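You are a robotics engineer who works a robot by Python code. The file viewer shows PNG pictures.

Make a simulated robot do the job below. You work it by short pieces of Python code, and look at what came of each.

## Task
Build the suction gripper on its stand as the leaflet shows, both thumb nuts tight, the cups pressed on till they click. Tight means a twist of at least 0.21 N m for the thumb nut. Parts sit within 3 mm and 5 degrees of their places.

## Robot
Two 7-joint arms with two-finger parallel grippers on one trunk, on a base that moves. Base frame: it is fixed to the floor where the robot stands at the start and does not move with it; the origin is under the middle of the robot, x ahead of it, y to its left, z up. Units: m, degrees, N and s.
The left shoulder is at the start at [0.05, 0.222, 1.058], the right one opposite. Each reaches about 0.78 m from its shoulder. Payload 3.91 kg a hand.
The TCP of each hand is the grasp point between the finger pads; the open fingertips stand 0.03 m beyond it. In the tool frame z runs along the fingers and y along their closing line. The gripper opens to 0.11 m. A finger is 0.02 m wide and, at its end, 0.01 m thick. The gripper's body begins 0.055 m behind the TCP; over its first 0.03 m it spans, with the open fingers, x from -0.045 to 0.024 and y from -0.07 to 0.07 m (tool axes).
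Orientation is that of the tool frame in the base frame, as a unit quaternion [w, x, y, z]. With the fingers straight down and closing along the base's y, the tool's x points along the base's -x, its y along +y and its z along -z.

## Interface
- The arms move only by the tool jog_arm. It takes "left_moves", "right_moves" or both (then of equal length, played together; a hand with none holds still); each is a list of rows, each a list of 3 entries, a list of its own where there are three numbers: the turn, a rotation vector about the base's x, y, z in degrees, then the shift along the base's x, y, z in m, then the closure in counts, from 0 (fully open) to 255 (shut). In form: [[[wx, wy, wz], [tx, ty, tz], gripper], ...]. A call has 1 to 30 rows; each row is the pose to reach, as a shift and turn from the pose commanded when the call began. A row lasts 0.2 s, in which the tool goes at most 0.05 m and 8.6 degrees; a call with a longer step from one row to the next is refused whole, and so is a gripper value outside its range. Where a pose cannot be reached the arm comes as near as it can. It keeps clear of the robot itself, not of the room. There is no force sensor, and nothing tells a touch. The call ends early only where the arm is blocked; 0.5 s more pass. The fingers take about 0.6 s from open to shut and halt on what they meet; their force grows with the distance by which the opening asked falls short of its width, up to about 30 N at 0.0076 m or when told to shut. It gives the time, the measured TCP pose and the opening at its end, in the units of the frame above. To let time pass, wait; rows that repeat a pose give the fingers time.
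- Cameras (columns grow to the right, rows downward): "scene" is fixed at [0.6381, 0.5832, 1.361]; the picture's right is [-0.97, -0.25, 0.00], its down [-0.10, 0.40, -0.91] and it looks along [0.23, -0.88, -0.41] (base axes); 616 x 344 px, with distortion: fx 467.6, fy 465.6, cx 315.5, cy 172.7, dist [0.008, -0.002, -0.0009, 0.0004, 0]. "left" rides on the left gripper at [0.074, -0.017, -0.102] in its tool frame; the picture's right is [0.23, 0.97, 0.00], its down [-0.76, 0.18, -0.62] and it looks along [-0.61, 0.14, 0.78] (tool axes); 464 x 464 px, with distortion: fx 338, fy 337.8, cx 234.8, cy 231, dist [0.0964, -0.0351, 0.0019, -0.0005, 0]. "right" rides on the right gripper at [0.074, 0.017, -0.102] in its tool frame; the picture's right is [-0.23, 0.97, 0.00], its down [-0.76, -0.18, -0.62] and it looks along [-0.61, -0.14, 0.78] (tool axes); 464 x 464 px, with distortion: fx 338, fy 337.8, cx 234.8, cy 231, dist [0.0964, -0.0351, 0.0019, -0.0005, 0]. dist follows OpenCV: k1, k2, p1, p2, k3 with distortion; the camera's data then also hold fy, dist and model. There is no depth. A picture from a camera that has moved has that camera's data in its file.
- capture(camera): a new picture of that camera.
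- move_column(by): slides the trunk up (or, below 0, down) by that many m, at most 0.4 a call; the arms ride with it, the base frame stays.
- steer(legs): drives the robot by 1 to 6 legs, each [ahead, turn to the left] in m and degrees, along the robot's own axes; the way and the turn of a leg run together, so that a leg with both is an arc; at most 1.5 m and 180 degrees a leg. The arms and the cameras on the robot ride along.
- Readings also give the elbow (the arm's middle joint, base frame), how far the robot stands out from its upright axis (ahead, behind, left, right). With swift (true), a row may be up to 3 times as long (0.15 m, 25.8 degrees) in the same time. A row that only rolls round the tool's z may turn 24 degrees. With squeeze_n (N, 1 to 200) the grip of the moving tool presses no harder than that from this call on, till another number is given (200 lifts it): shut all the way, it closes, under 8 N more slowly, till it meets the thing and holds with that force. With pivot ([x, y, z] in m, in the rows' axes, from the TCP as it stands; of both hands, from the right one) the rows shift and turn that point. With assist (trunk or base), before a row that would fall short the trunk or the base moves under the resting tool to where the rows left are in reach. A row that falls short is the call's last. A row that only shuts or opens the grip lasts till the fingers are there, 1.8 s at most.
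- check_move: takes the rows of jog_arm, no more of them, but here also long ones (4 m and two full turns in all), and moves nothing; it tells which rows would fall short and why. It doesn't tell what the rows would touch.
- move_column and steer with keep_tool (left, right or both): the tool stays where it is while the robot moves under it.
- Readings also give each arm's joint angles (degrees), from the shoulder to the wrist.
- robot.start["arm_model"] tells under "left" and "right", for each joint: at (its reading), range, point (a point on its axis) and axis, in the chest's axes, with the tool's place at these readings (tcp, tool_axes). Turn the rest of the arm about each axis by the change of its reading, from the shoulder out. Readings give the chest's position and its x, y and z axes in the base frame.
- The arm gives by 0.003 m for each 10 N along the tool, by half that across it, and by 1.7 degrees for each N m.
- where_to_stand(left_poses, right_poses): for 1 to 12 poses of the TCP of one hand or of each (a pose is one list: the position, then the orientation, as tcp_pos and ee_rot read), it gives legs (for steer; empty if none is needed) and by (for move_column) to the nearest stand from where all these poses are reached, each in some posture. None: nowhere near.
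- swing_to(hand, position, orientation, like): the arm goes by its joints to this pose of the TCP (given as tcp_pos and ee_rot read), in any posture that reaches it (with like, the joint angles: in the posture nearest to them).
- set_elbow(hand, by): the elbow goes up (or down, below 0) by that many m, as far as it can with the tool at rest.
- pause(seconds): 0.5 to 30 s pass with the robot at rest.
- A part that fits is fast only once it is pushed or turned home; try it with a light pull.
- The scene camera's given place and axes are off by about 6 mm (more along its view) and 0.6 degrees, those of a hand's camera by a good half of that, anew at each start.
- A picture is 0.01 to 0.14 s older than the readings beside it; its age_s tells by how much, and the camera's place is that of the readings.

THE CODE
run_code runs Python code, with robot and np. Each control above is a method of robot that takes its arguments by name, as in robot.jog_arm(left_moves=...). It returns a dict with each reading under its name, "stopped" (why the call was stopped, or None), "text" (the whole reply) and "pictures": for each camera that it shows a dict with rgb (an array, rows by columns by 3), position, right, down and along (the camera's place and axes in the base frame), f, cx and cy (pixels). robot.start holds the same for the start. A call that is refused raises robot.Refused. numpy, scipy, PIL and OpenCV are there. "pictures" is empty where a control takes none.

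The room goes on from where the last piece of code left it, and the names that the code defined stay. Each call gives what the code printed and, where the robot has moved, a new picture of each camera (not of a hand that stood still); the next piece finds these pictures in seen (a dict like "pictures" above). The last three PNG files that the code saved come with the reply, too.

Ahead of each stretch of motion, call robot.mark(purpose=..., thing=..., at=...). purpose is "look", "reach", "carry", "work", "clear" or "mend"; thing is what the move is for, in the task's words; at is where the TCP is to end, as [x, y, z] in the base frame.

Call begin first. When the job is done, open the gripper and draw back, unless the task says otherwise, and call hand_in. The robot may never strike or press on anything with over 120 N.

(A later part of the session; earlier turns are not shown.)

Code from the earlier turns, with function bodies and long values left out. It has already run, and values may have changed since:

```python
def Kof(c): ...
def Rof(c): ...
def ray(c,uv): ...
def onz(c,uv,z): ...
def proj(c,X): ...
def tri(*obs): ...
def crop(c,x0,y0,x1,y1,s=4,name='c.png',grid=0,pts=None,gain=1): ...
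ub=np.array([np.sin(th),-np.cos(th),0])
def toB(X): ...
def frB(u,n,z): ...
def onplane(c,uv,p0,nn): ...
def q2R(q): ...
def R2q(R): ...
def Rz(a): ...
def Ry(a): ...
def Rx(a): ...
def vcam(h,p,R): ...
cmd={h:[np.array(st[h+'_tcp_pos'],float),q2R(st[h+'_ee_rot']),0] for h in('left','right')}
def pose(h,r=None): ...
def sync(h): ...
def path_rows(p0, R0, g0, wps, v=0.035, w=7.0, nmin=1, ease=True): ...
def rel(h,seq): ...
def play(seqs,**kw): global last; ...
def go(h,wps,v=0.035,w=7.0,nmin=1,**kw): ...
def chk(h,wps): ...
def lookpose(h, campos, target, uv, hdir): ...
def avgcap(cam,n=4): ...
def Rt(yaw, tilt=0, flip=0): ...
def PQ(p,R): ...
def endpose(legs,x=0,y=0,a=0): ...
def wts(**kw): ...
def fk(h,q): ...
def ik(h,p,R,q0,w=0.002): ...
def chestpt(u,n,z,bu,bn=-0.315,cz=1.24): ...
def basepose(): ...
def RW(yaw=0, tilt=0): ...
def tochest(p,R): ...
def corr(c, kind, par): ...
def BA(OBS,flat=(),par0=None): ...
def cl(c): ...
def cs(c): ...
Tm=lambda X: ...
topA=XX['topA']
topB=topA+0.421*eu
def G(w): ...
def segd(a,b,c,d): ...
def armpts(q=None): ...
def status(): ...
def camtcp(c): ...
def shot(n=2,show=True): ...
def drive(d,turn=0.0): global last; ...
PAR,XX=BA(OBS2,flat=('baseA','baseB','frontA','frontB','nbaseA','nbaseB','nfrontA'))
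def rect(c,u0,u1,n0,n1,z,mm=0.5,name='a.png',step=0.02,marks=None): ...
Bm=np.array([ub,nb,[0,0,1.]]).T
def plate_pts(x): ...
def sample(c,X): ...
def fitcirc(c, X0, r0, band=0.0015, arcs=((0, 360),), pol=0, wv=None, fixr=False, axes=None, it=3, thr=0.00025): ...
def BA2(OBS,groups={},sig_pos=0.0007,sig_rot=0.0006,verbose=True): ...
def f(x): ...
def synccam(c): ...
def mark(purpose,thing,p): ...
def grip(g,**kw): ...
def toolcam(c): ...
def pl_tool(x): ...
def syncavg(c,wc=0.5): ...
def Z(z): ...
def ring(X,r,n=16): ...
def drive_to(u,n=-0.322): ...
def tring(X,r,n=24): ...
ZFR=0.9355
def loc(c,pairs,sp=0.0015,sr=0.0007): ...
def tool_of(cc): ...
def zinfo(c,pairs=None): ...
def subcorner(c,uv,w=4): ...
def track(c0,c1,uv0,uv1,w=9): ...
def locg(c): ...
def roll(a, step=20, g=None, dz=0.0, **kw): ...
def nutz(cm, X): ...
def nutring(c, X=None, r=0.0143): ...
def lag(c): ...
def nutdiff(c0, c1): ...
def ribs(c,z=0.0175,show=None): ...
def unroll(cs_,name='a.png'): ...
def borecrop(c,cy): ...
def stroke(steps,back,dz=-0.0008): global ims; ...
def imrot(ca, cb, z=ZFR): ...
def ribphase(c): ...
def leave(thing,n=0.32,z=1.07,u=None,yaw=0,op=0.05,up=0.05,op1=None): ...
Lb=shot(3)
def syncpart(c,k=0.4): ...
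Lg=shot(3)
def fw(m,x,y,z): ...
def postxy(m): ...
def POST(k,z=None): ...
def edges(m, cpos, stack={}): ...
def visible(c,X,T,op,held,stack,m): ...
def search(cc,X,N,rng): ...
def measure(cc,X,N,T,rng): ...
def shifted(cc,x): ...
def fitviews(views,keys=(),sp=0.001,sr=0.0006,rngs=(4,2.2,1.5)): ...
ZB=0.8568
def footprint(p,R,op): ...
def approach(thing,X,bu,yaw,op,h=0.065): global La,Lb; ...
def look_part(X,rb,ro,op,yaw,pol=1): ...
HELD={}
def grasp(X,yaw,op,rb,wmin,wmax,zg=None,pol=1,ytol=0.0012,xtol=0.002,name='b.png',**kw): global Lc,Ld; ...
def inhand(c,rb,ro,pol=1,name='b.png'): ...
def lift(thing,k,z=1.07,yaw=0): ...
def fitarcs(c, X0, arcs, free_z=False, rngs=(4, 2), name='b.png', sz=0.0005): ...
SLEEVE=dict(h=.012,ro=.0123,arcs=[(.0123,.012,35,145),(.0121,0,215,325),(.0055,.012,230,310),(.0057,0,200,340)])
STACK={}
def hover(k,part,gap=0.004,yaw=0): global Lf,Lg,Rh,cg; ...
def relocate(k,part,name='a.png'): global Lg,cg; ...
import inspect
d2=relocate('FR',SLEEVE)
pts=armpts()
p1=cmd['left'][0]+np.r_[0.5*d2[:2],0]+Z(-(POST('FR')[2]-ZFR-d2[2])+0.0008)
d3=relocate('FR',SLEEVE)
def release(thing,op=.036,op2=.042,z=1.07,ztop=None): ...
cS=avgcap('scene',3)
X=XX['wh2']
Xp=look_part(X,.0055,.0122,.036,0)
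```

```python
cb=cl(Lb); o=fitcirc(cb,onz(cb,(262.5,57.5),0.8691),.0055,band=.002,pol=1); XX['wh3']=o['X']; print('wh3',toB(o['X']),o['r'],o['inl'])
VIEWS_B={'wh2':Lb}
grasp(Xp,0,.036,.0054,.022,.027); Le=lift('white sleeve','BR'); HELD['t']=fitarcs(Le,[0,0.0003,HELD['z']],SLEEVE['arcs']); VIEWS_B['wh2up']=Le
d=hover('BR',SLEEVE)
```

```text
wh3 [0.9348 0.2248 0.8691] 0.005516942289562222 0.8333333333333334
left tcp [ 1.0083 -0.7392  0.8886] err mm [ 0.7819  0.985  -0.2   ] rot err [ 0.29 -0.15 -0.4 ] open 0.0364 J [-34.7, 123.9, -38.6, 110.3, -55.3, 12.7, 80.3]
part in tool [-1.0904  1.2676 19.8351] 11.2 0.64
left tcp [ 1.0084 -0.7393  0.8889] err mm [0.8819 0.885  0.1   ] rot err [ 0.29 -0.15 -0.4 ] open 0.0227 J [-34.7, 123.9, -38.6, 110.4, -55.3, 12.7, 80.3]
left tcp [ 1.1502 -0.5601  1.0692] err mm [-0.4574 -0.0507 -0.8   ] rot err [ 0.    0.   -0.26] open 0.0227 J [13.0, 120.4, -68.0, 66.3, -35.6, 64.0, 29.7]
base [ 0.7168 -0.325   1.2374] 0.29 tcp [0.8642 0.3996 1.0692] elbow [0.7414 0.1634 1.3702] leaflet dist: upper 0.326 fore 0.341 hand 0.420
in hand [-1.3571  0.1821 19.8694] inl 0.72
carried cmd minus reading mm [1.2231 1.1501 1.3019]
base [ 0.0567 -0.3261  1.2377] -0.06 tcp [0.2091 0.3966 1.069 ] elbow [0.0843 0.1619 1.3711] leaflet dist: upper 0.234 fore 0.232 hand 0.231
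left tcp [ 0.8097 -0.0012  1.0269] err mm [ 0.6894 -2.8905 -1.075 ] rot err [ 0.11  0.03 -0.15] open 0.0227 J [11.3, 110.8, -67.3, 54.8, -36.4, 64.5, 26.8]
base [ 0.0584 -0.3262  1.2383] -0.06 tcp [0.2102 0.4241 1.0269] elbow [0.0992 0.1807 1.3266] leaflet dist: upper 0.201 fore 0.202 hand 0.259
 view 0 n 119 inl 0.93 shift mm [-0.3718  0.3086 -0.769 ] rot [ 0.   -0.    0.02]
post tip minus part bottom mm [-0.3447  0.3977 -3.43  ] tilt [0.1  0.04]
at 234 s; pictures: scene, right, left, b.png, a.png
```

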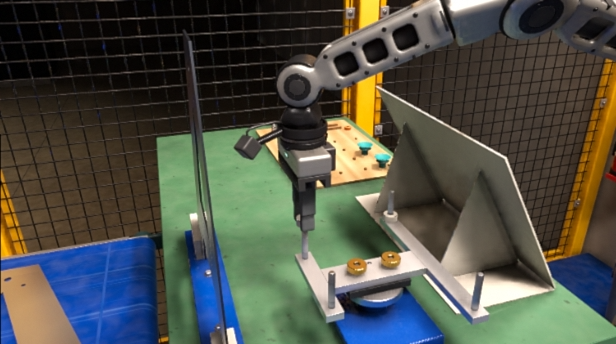

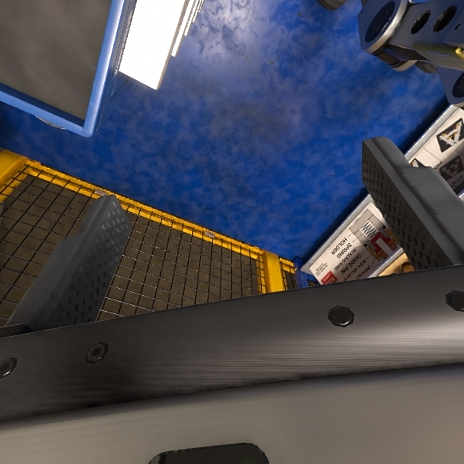

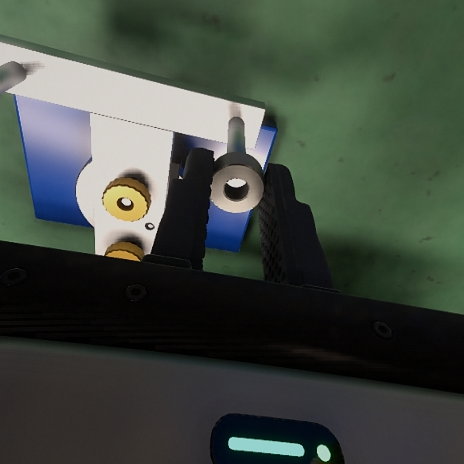

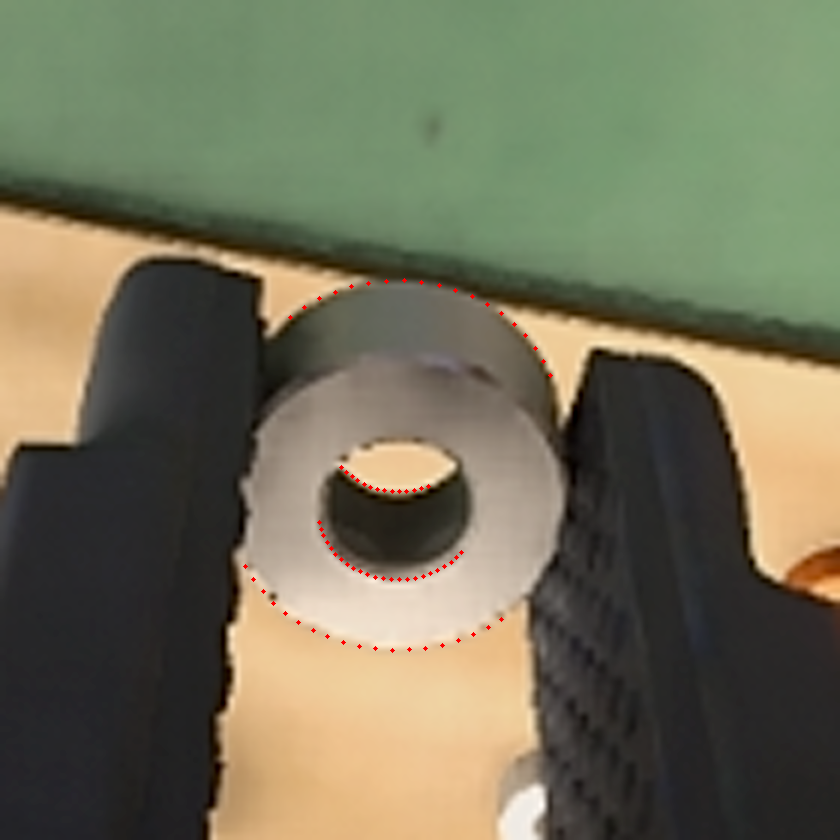

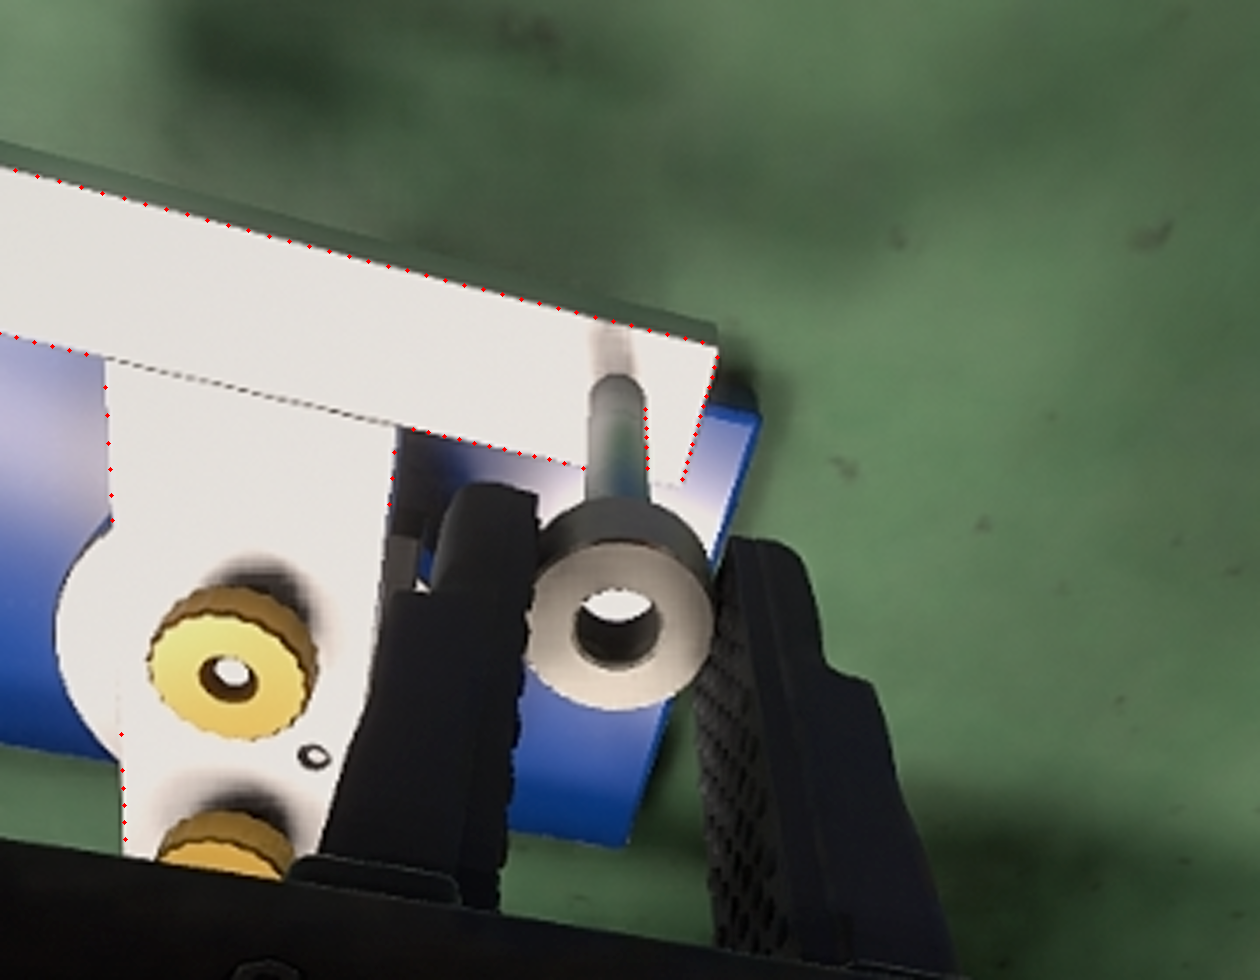

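```python
def thread(k,part,d,zseat,above=0.0012,enter=0.010,v=0.012):
    global d2,d3
    if np.hypot(*d[:2])>0.0016:
        go('left',[(cmd['left'][0]+np.r_[d[:2],min(0,d[2]+.003)],Rh,255)],v=0.01); d=relocate(k,part,None)
    assert np.hypot(*d[:2])<0.0017
    p0=cmd['left'][0]+np.r_[d[:2],0]
    go('left',[(p0+Z(min(0,d[2]+.0015)),Rh,255),(p0+Z(d[2]-enter),Rh,255)],v=0.005)
    d2=relocate(k,part,None); crop(Lg,170,105,310,245,5,'b.png',gain=1.2)
    if 'arcs' in part:
        t2=fitarcs(Lg,HELD['t'],part['arcs'][:2],name=None); assert np.linalg.norm(t2-HELD['t'])<0.0012,'slipped'
    assert d2[2]>enter-0.003 and np.hypot(*d2[:2])<0.0015
    p1=cmd['left'][0]+np.r_[0.5*d2[:2],0]+Z(-(POST(k)[2]-zseat-d2[2])+above)
    go('left',[(p1,Rh,255)],v=v)
    d3=relocate(k,part,None); crop(Lg,150,85,330,285,4,'b.png',gain=1.4); print('above seat mm',(POST(k)[2]-zseat-d3[2])*1e3)
    return POST(k)[2]-zseat-d3[2]
e=thread('BR',SLEEVE,d,ZFR); assert abs(e)<0.003
release('white sleeve'); STACK['BR']=(ZFR+.012,.0123)
cS=avgcap('scene',3); crop(cS,280,180,500,330,4,'c.png')
approach('white sleeve',XX['wh3'],0.72,0,.042); Xp=look_part(XX['wh3'],.0055,.0122,.036,0)
```

```text
left tcp [ 0.809  -0.      1.0141] err mm [-0.152  -2.1975 -0.445 ] rot err [-0.03  0.11 -0.15] open 0.0227 J [11.3, 109.2, -68.0, 54.3, -36.3, 63.3, 26.6]
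 view 0 n 88 inl 0.93 shift mm [-0.4211  0.7135  0.086 ] rot [0.01 0.   0.01]
post tip minus part bottom mm [0.05   0.1108 9.6473] tilt [ 0.06 -0.02]
in hand [-1.3207  0.2422 19.8699] inl 0.95
left tcp [0.8088 0.0005 0.9693] err mm [-0.412  -1.7072  0.5132] rot err [-0.03  0.11 -0.15] open 0.0227 J [10.8, 103.7, -69.4, 52.0, -36.3, 59.4, 26.1]
 view 0 n 70 inl 0.89 shift mm [-1.6898 -1.3239  0.4229] rot [-0.  0. -0.]
post tip minus part bottom mm [ 0.3486  0.5668 55.0149] tilt [0.15 0.01]
above seat mm 1.590662172267443
left tcp [0.8091 0.0012 0.9695] err mm [-0.112  -1.0072  0.7132] rot err [ 0.    0.   -0.15] open 0.0361 J [10.8, 103.8, -69.7, 52.0, -36.2, 59.3, 25.9]
left tcp [ 0.7221 -0.059   1.0698] err mm [ 0.1655 -1.7363 -0.2   ] rot err [ 0.4  -0.12 -0.15] open 0.0421 J [12.4, 133.2, -70.3, 92.2, -34.9, 51.3, 38.4]
carried cmd minus reading mm [-2.4506  0.8079  2.5024]
base [ 0.7206 -0.327   1.2387] 0.12 tcp [0.8706 0.3211 1.0679] elbow [0.7353 0.1253 1.4253] leaflet dist: upper 0.354 fore 0.369 hand 0.387
left tcp [ 1.0418 -0.7165  0.9327] err mm [-1.6245 -1.0479 -1.4   ] rot err [ 0.29 -0.15  0.11] open 0.0421 J [-16.4, 123.4, -50.3, 106.0, -46.4, 24.4, 65.2]
base [ 0.7204 -0.327   1.2387] 0.12 tcp [0.9348 0.2229 0.9327] elbow [0.8242 0.1523 1.38  ] leaflet dist: upper 0.366 fore 0.388 hand 0.422
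bore [0.9362 0.2254 0.8691] 10.65 0.83 outer [0.9361 0.2253 0.8691] 24.19 0.94
at 244 s; pictures: scene, right, left, b.png, c.png, a.png
```

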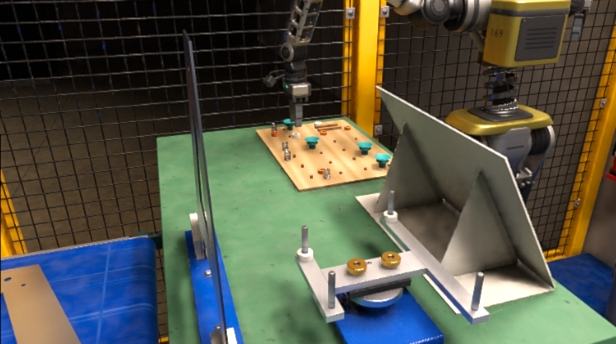

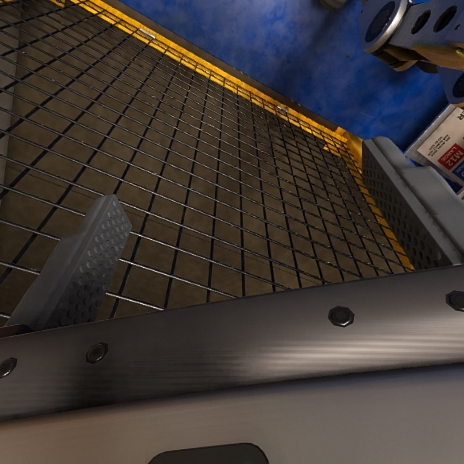

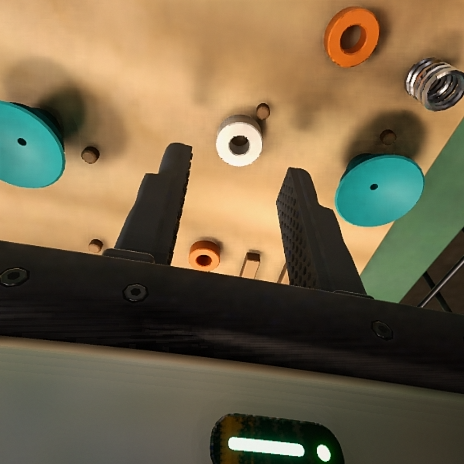

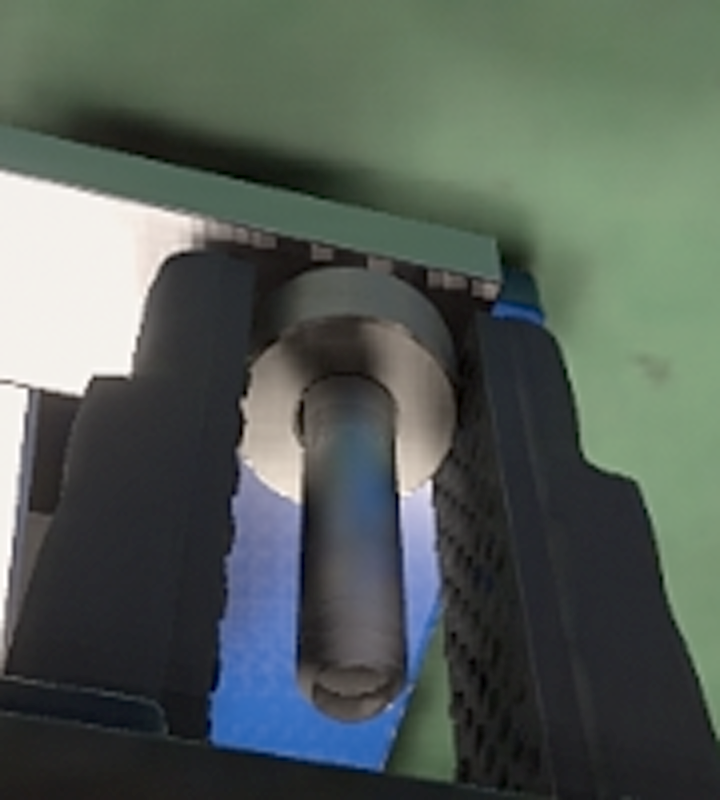

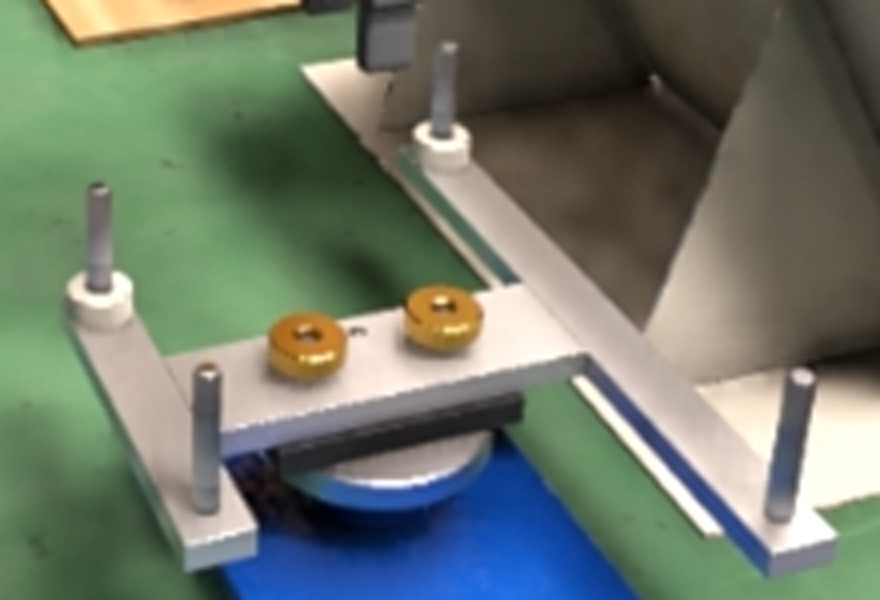

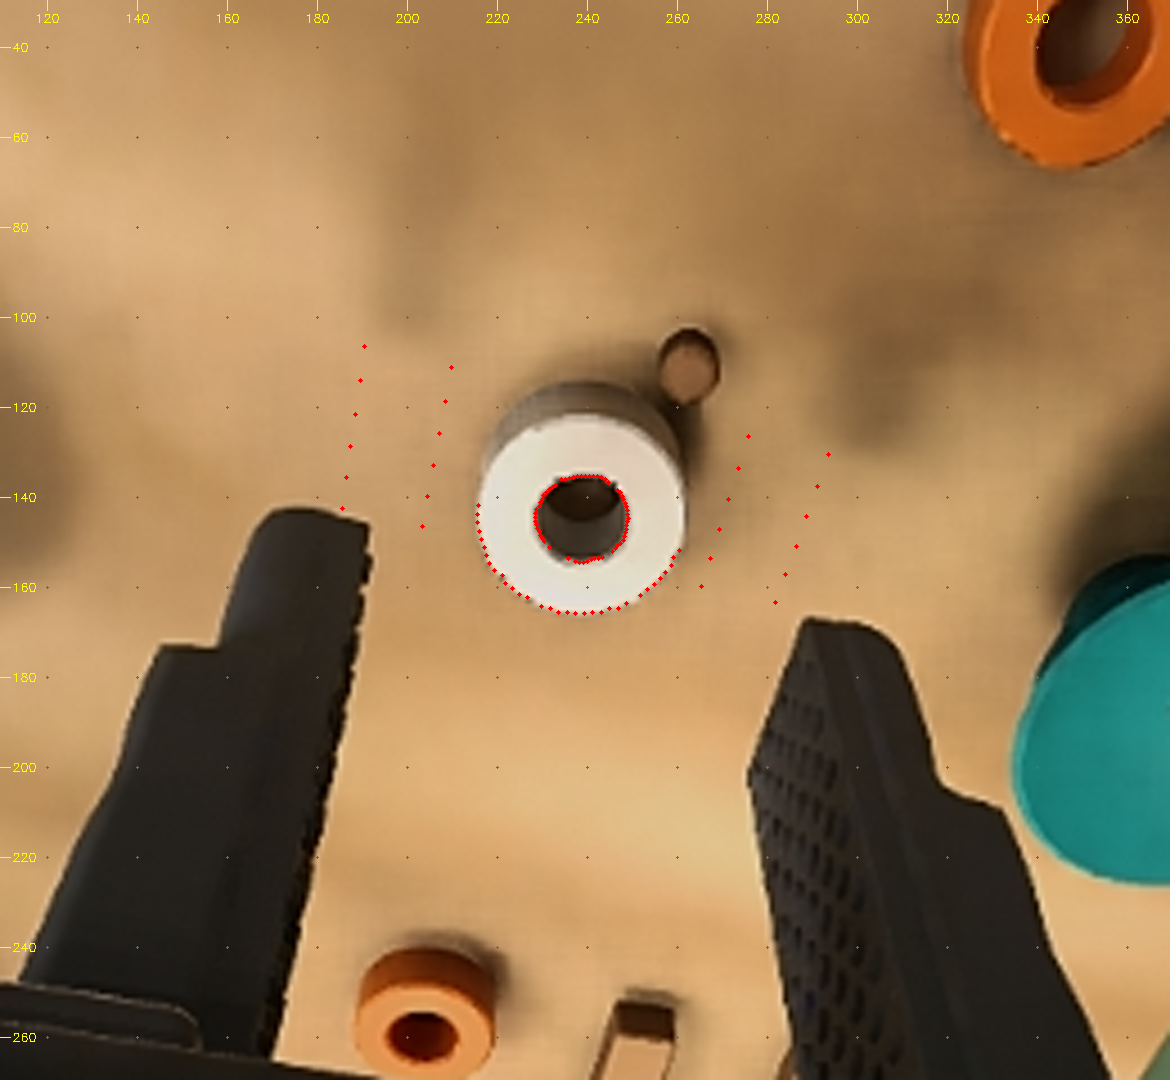

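```python
VIEWS_B['wh3']=Lb; cb=cl(Lb); pg_=onz(cb,(262.5,112),0.863); print('peg rel',Bm.T@(pg_-Xp)*1e3)
assert (Bm.T@(pg_-Xp))[1]>0.016
grasp(Xp,0,.036,.0054,.022,.027); Le=lift('white sleeve','BL'); HELD['t']=fitarcs(Le,[0,0.0003,HELD['z']],SLEEVE['arcs']); VIEWS_B['wh3up']=Le
d=hover('BL',SLEEVE)
```

```text
peg rel [ 8.2923 17.161  -6.1   ]
left tcp [ 1.0457 -0.7167  0.8881] err mm [ 1.4181 -0.5898 -0.7   ] rot err [ 0.29 -0.15 -0.04] open 0.0361 J [-26.6, 117.3, -43.4, 101.4, -50.2, 21.0, 68.4]
part in tool [-1.6243 -0.3752 19.9584] 11.28 0.67
left tcp [ 1.0458 -0.7169  0.8881] err mm [ 1.5181 -0.7898 -0.7   ] rot err [ 0.29 -0.15 -0.04] open 0.0237 J [-26.5, 117.4, -43.5, 101.4, -50.1, 20.9, 68.4]
left tcp [ 1.1381 -0.5406  1.0697] err mm [ 1.0733 -1.1444 -0.3   ] rot err [ 0.22  0.07 -0.04] open 0.0237 J [14.1, 122.5, -74.3, 67.5, -31.3, 62.2, 25.1]
base [ 0.7205 -0.327   1.2387] 0.12 tcp [0.8413 0.4003 1.0697] elbow [0.7397 0.1566 1.3794] leaflet dist: upper 0.332 fore 0.345 hand 0.402
in hand [-1.7782  0.2043 19.6516] inl 0.8
carried cmd minus reading mm [0.0431 2.5565 0.2315]
base [-0.0371 -0.326   1.2395] 0.12 tcp [0.0849 0.3997 1.0708] elbow [-0.0178  0.1573  1.3807] leaflet dist: upper 0.262 fore 0.245 hand 0.233
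left tcp [0.7437 0.0991 1.0271] err mm [-0.8095 -1.8998 -0.6571] rot err [ 0.25 -0.04 -0.04] open 0.0237 J [12.6, 112.6, -73.3, 56.3, -32.0, 62.6, 23.0]
base [-0.0338 -0.3268  1.2373] 0.12 tcp [0.0901 0.4245 1.0271] elbow [-0.0004  0.1775  1.333 ] leaflet dist: upper 0.226 fore 0.214 hand 0.257
 view 0 n 121 inl 0.98 shift mm [ 0.7103 -1.1702  0.5546] rot [-0.01 -0.   -0.01]
post tip minus part bottom mm [-1.9496  1.1819 -2.672 ] tilt [-0.15  0.21]
at 253 s; pictures: scene, right, left, b.png, a.png
```

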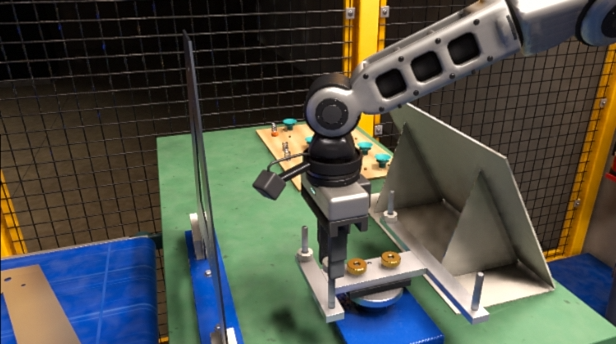

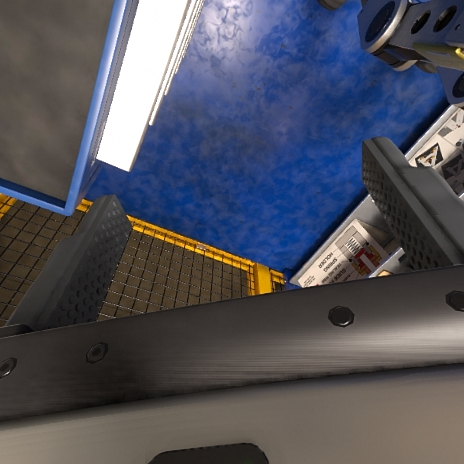

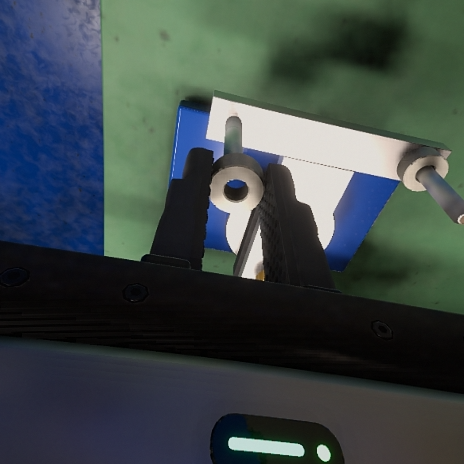

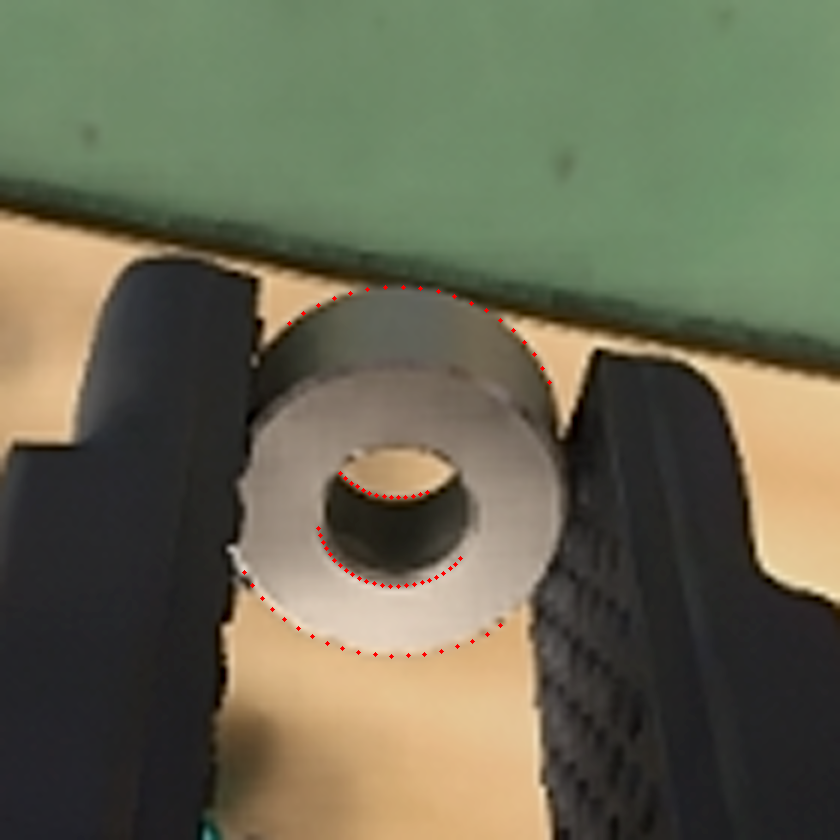

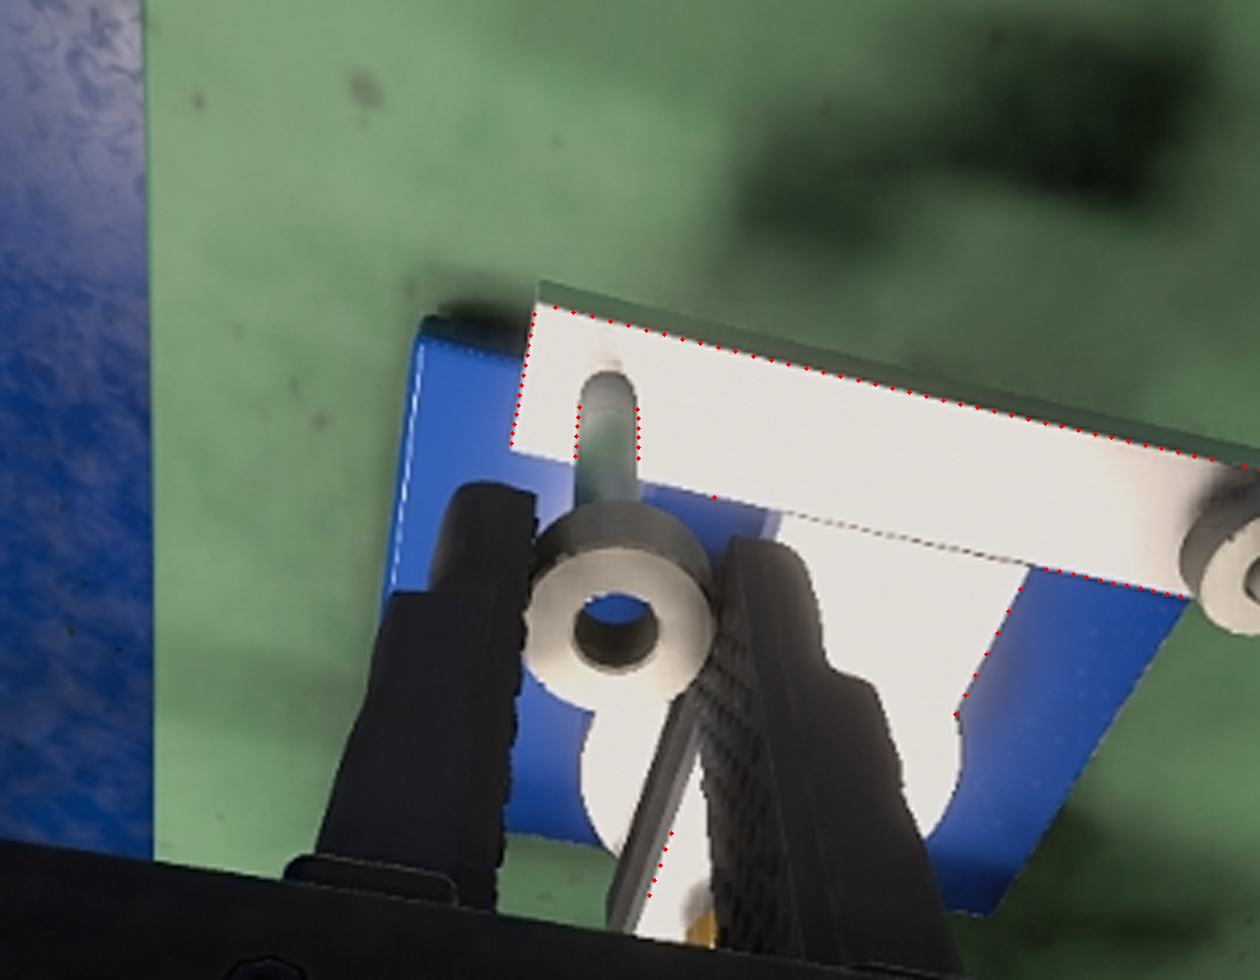

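```python
e=thread('BL',SLEEVE,d,ZFR); assert abs(e)<0.003
release('white sleeve'); STACK['BL']=(ZFR+.012,.0123)
X=frB(1.012,0.123,0.8691)
mark('reach','white sleeve',np.r_[X[:2],ZB+.032]); drive_to(0.72)
La=shot(3,False); syncpart(La,0.5); VIEWS_B['c4']=La
crop(La,0,0,464,300,2.7,'a.png',grid=20,pts=proj(cl(La),ring(X,.0123)))
for yaw in (60,90):
    chk('left',[(np.r_[X[:2],X[2]+.065],RW(yaw),G(.04)),(np.r_[X[:2],ZB+.032],RW(yaw),G(.04))])
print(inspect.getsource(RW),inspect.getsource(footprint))
```

```text
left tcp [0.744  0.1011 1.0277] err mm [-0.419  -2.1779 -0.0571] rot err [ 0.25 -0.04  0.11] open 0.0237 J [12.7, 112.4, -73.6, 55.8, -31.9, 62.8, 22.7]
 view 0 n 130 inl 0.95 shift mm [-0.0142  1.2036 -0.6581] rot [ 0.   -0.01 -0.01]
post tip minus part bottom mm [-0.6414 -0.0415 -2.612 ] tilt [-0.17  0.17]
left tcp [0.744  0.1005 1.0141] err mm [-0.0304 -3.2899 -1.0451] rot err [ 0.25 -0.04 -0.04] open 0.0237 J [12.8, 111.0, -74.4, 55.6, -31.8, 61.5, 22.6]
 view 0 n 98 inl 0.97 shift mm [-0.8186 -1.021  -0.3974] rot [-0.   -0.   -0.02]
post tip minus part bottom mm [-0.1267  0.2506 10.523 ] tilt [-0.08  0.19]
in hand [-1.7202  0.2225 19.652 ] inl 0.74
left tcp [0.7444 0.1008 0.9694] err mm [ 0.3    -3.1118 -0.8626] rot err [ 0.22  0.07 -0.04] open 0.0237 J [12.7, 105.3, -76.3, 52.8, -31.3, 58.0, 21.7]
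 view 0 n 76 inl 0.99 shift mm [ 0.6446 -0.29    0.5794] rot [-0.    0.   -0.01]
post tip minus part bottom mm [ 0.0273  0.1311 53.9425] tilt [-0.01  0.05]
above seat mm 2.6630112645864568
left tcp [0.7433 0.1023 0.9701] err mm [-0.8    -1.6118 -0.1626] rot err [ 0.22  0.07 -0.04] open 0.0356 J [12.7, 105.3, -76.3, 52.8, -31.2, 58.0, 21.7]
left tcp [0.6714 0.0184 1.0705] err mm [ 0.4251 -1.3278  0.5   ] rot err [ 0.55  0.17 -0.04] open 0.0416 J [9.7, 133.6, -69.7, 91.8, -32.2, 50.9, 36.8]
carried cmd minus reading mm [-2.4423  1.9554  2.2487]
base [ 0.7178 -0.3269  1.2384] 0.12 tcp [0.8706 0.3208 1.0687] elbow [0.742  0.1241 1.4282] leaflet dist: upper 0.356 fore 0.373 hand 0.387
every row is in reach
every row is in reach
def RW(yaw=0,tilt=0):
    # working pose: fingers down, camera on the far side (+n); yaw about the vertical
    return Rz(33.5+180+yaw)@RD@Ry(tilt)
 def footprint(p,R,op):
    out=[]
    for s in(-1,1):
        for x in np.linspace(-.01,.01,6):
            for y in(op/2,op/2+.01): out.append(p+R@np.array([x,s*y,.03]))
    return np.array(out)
at 262 s; pictures: scene, right, left, b.png, a.png
```

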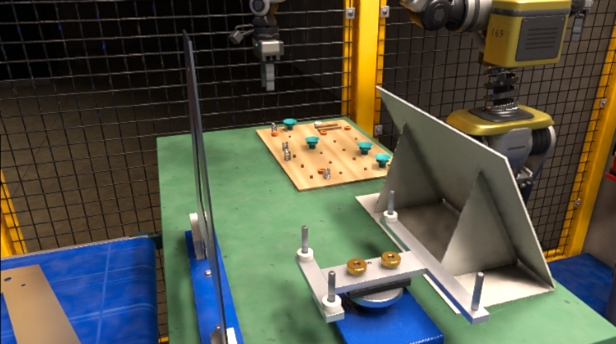

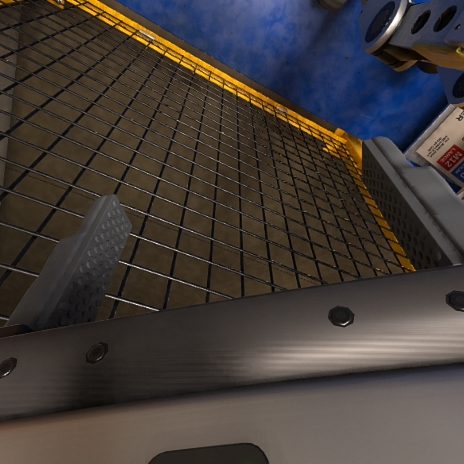

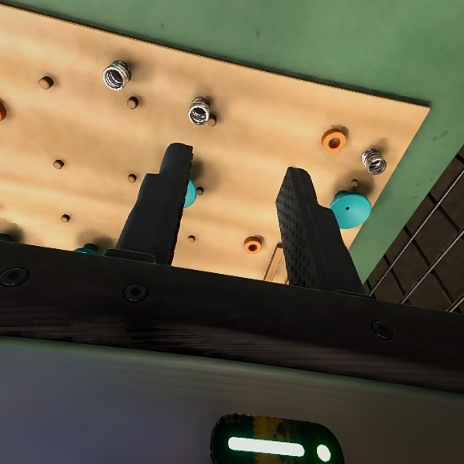

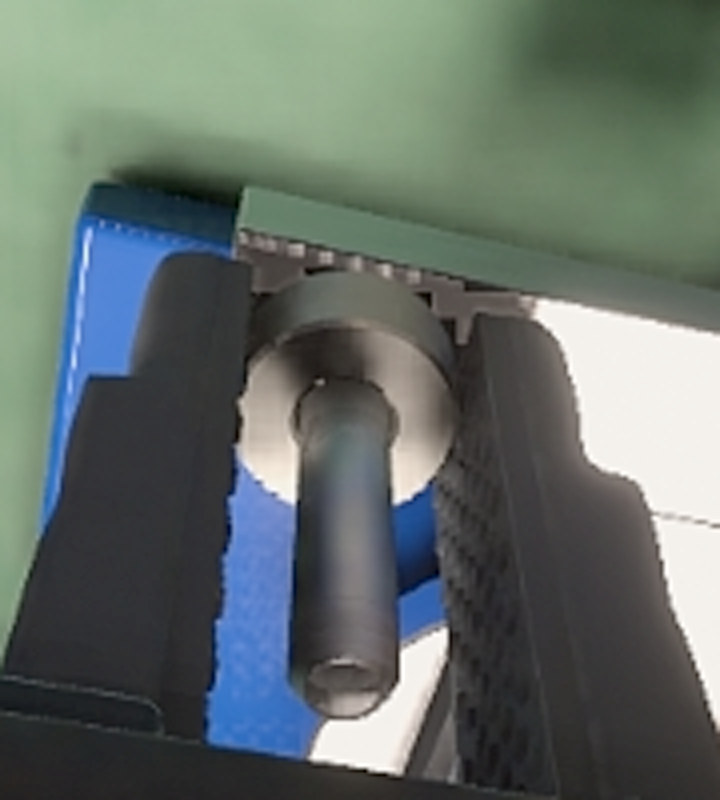

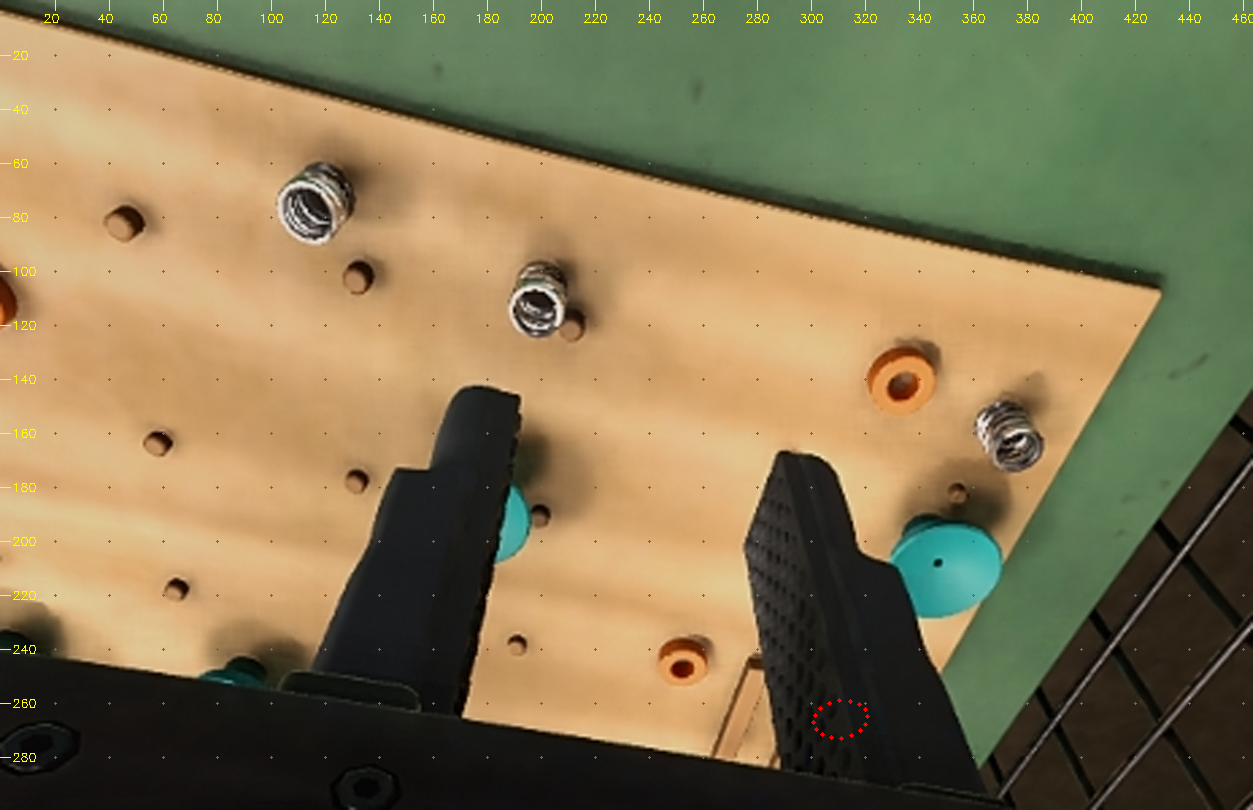

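```python
go('left',[(np.r_[X[:2],X[2]+.07],RW(90),G(.04))],v=0.045,w=8.5)
Lb=shot(3,False); syncpart(Lb,0.3); status(); VIEWS_B['wh4']=Lb
crop(Lb,110,30,370,270,4.5,'a.png',grid=20,pts=proj(cl(Lb),ring(X,.0123)))
```

```text
left tcp [ 1.0007 -0.8371  0.9387] err mm [-0.4282 -1.0958 -0.4   ] rot err [-0.1   0.05  0.04] open 0.0406 J [-43.3, 146.7, -28.9, 114.1, -4.0, 13.5, 140.9]
base [ 0.716  -0.3259  1.2392] 0.12 tcp [1.0127 0.122  0.9387] elbow [0.9448 0.0682 1.4043] leaflet dist: upper 0.383 fore 0.486 hand 0.494
at 265 s; pictures: scene, left, a.png
```

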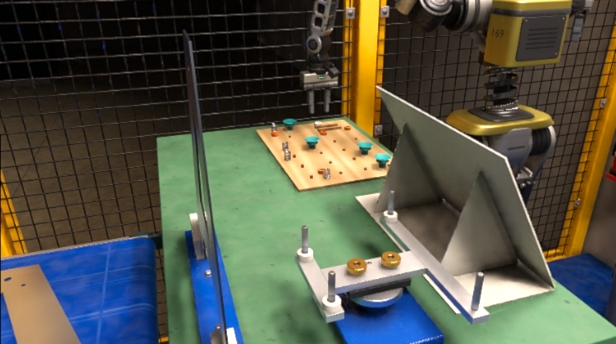

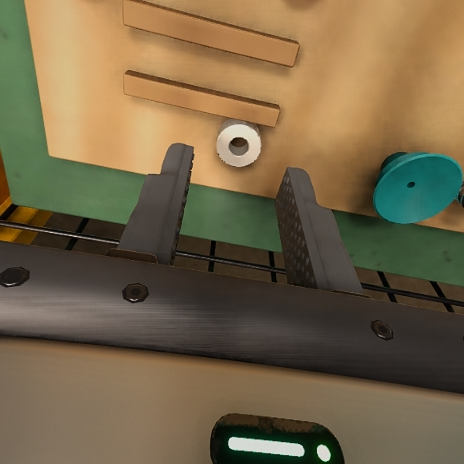

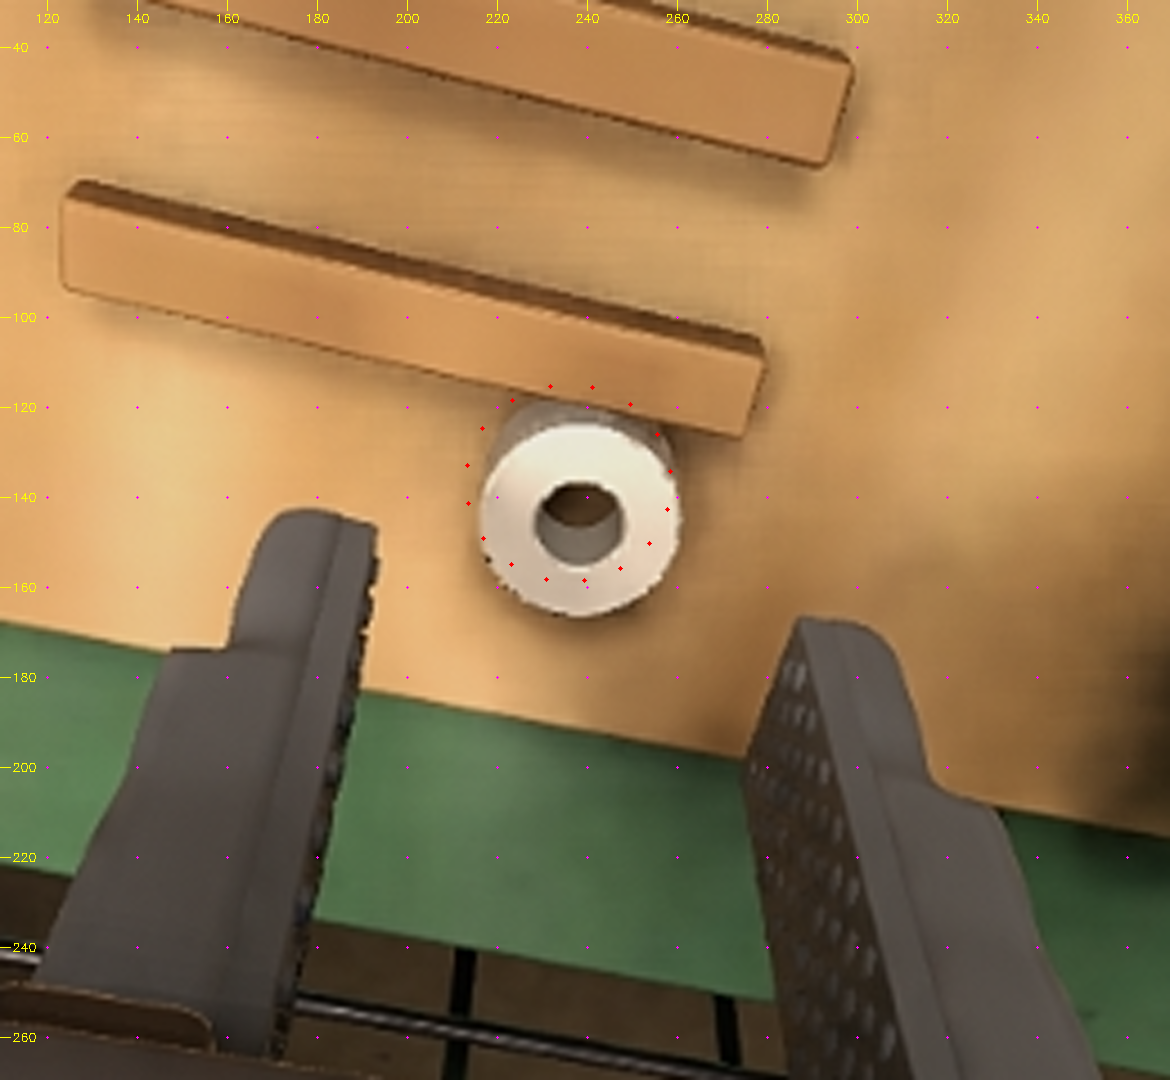

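```python
cb=cl(Lb); X=onz(cb,(238.3,145.8),0.8691); Xp=look_part(X,.0055,.0122,.036,90)
print('rail edge',[toB(onz(cb,q,z)) for q in[(220,115),(274,126.5)] for z in (0.863,0.866)])
print([ (j['range']) for j in robot.start['arm_model']['left']['joints']] if 'joints' in robot.start['arm_model']['left'] else robot.start['arm_model']['left'])
chk('left',[(np.r_[Xp[:2],ZB+.032],RW(90),G(.036))])
```

```text
bore [1.0163 0.1255 0.8691] 10.87 1.0 outer [1.0162 0.1255 0.8691] 24.54 0.83
rail edge [array([1.0042, 0.1125, 0.863 ]), array([1.0031, 0.1124, 0.866 ]), array([1.0037, 0.1425, 0.863 ]), array([1.0026, 0.1419, 0.866 ])]
{'at': [128.34, 27.6, -91.28, 72.16, -60.87, 115.16, -129.18], 'range': [[-66.0, 170.0], [-23.0, 147.0], [-147.0, 147.0], [2.0, 144.0], [-164.0, 164.0], [-115.0, 115.0], [-172.0, 172.0]], 'point': [[0.05, 0.1578, 0.0], [0.05, 0.2222, 0.0], [0.1121, 0.2636, 0.0491], [0.2644, 0.3424, 0.169], [0.328, 0.292, 0.217], [0.44, 0.1546, 0.3003], [0.4401, 0.1546, 0.2453]], 'axis': [[0.0, -1.0, 0.0], [-0.6203, 0.0, 0.7844], [-0.6951, -0.4633, -0.5497], [0.6121, 0.0197, -0.7906], [-0.5719, 0.7014, -0.4253], [0.775, 0.632, 0.0001], [-0.0002, 0.0001, 1.0]], 'slides': [False, False, False, False, False, False, False], 'tcp': [0.4401, 0.1546, 0.1103], 'tool_axes': [[-1.0, -0.0002, -0.0002], [-0.0002, 1.0, -0.0001], [0.0002, -0.0001, -1.0]]}
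every row is in reach
at 265 s; pictures: scene, a.png
```

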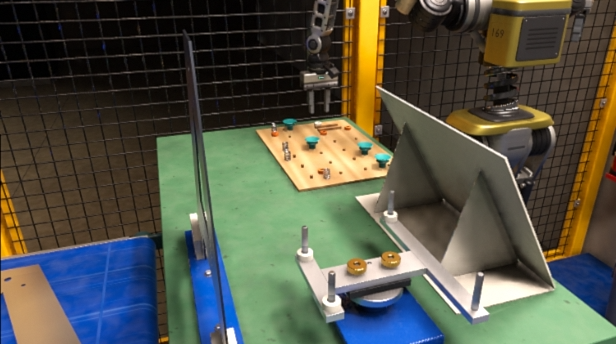

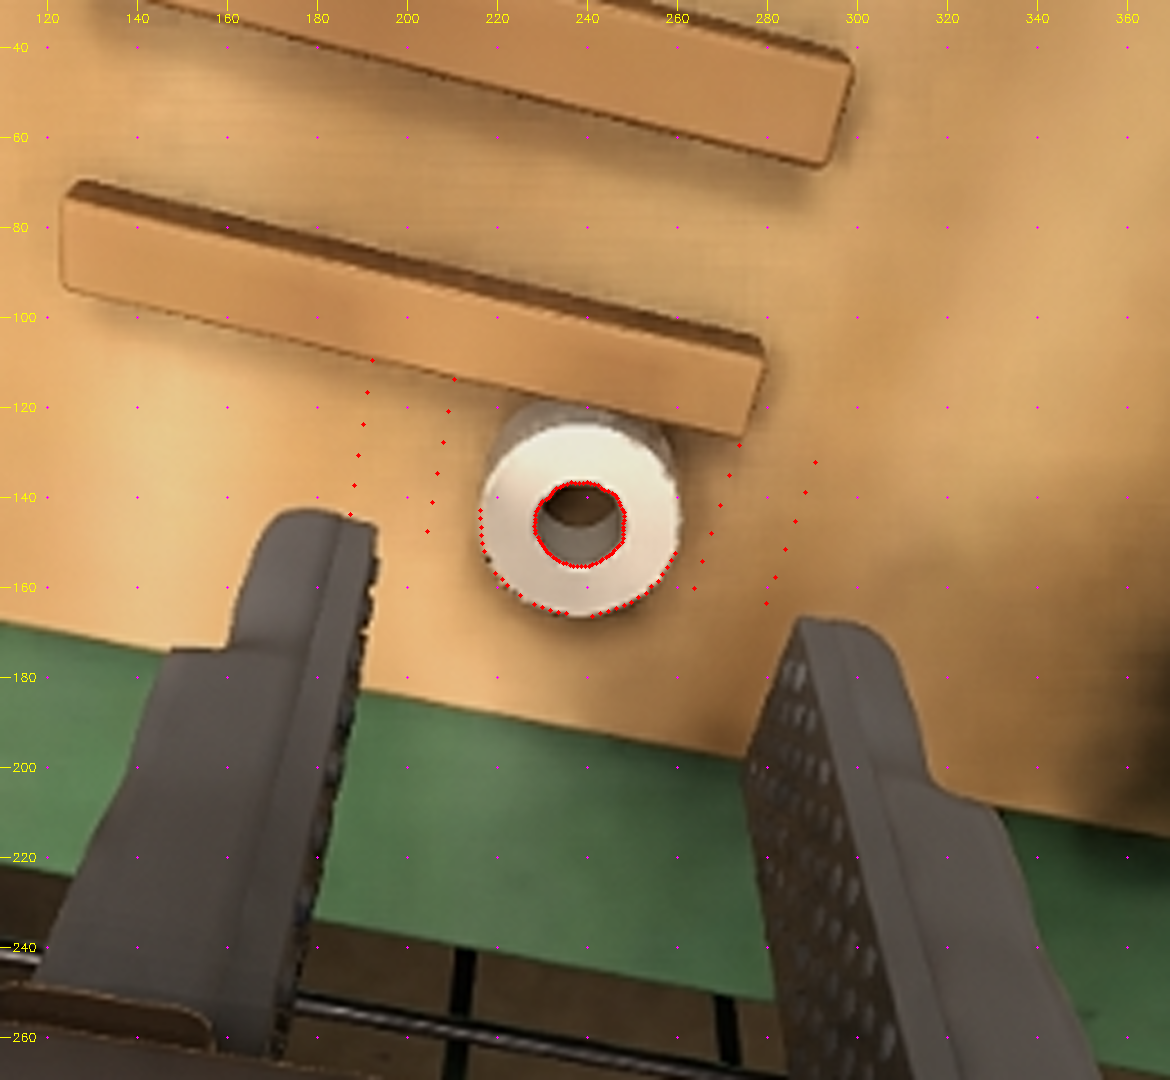

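```python
grasp(Xp+ub*0.002,90,.036,.0054,.022,.027,xtol=0.0045); Le=lift('white sleeve','FL'); HELD['t']=fitarcs(Le,[0.001,0.0003,HELD['z']],SLEEVE['arcs']); VIEWS_B['wh4up']=Le
```

```text
left tcp [ 1.006  -0.8396  0.889 ] err mm [-0.1821  0.4578  0.2   ] rot err [0.11 0.2  0.14] open 0.0358 J [-54.6, 143.3, -22.6, 108.1, -2.8, 9.7, 140.5]
part in tool [ 1.8123 -0.6092 20.8478] 10.87 0.83
left tcp [ 1.0059 -0.84    0.8892] err mm [-0.2821  0.0578  0.4   ] rot err [0.11 0.2  0.14] open 0.0236 J [-54.6, 143.3, -22.6, 108.1, -2.7, 9.7, 140.5]
left tcp [ 1.0233 -0.5673  1.0703] err mm [ 0.2691 -0.7751  0.3   ] rot err [0.26 0.32 0.22] open 0.0236 J [25.6, 140.7, -82.3, 102.9, -42.0, 49.8, 37.1]
base [ 0.716  -0.326   1.2388] 0.12 tcp [0.8002 0.2898 1.0703] elbow [0.6735 0.1    1.4364] leaflet dist: upper 0.342 fore 0.322 hand 0.310
in hand [ 1.4416  0.3391 20.6812] inl 0.87
at 271 s; pictures: scene, left, b.png
```

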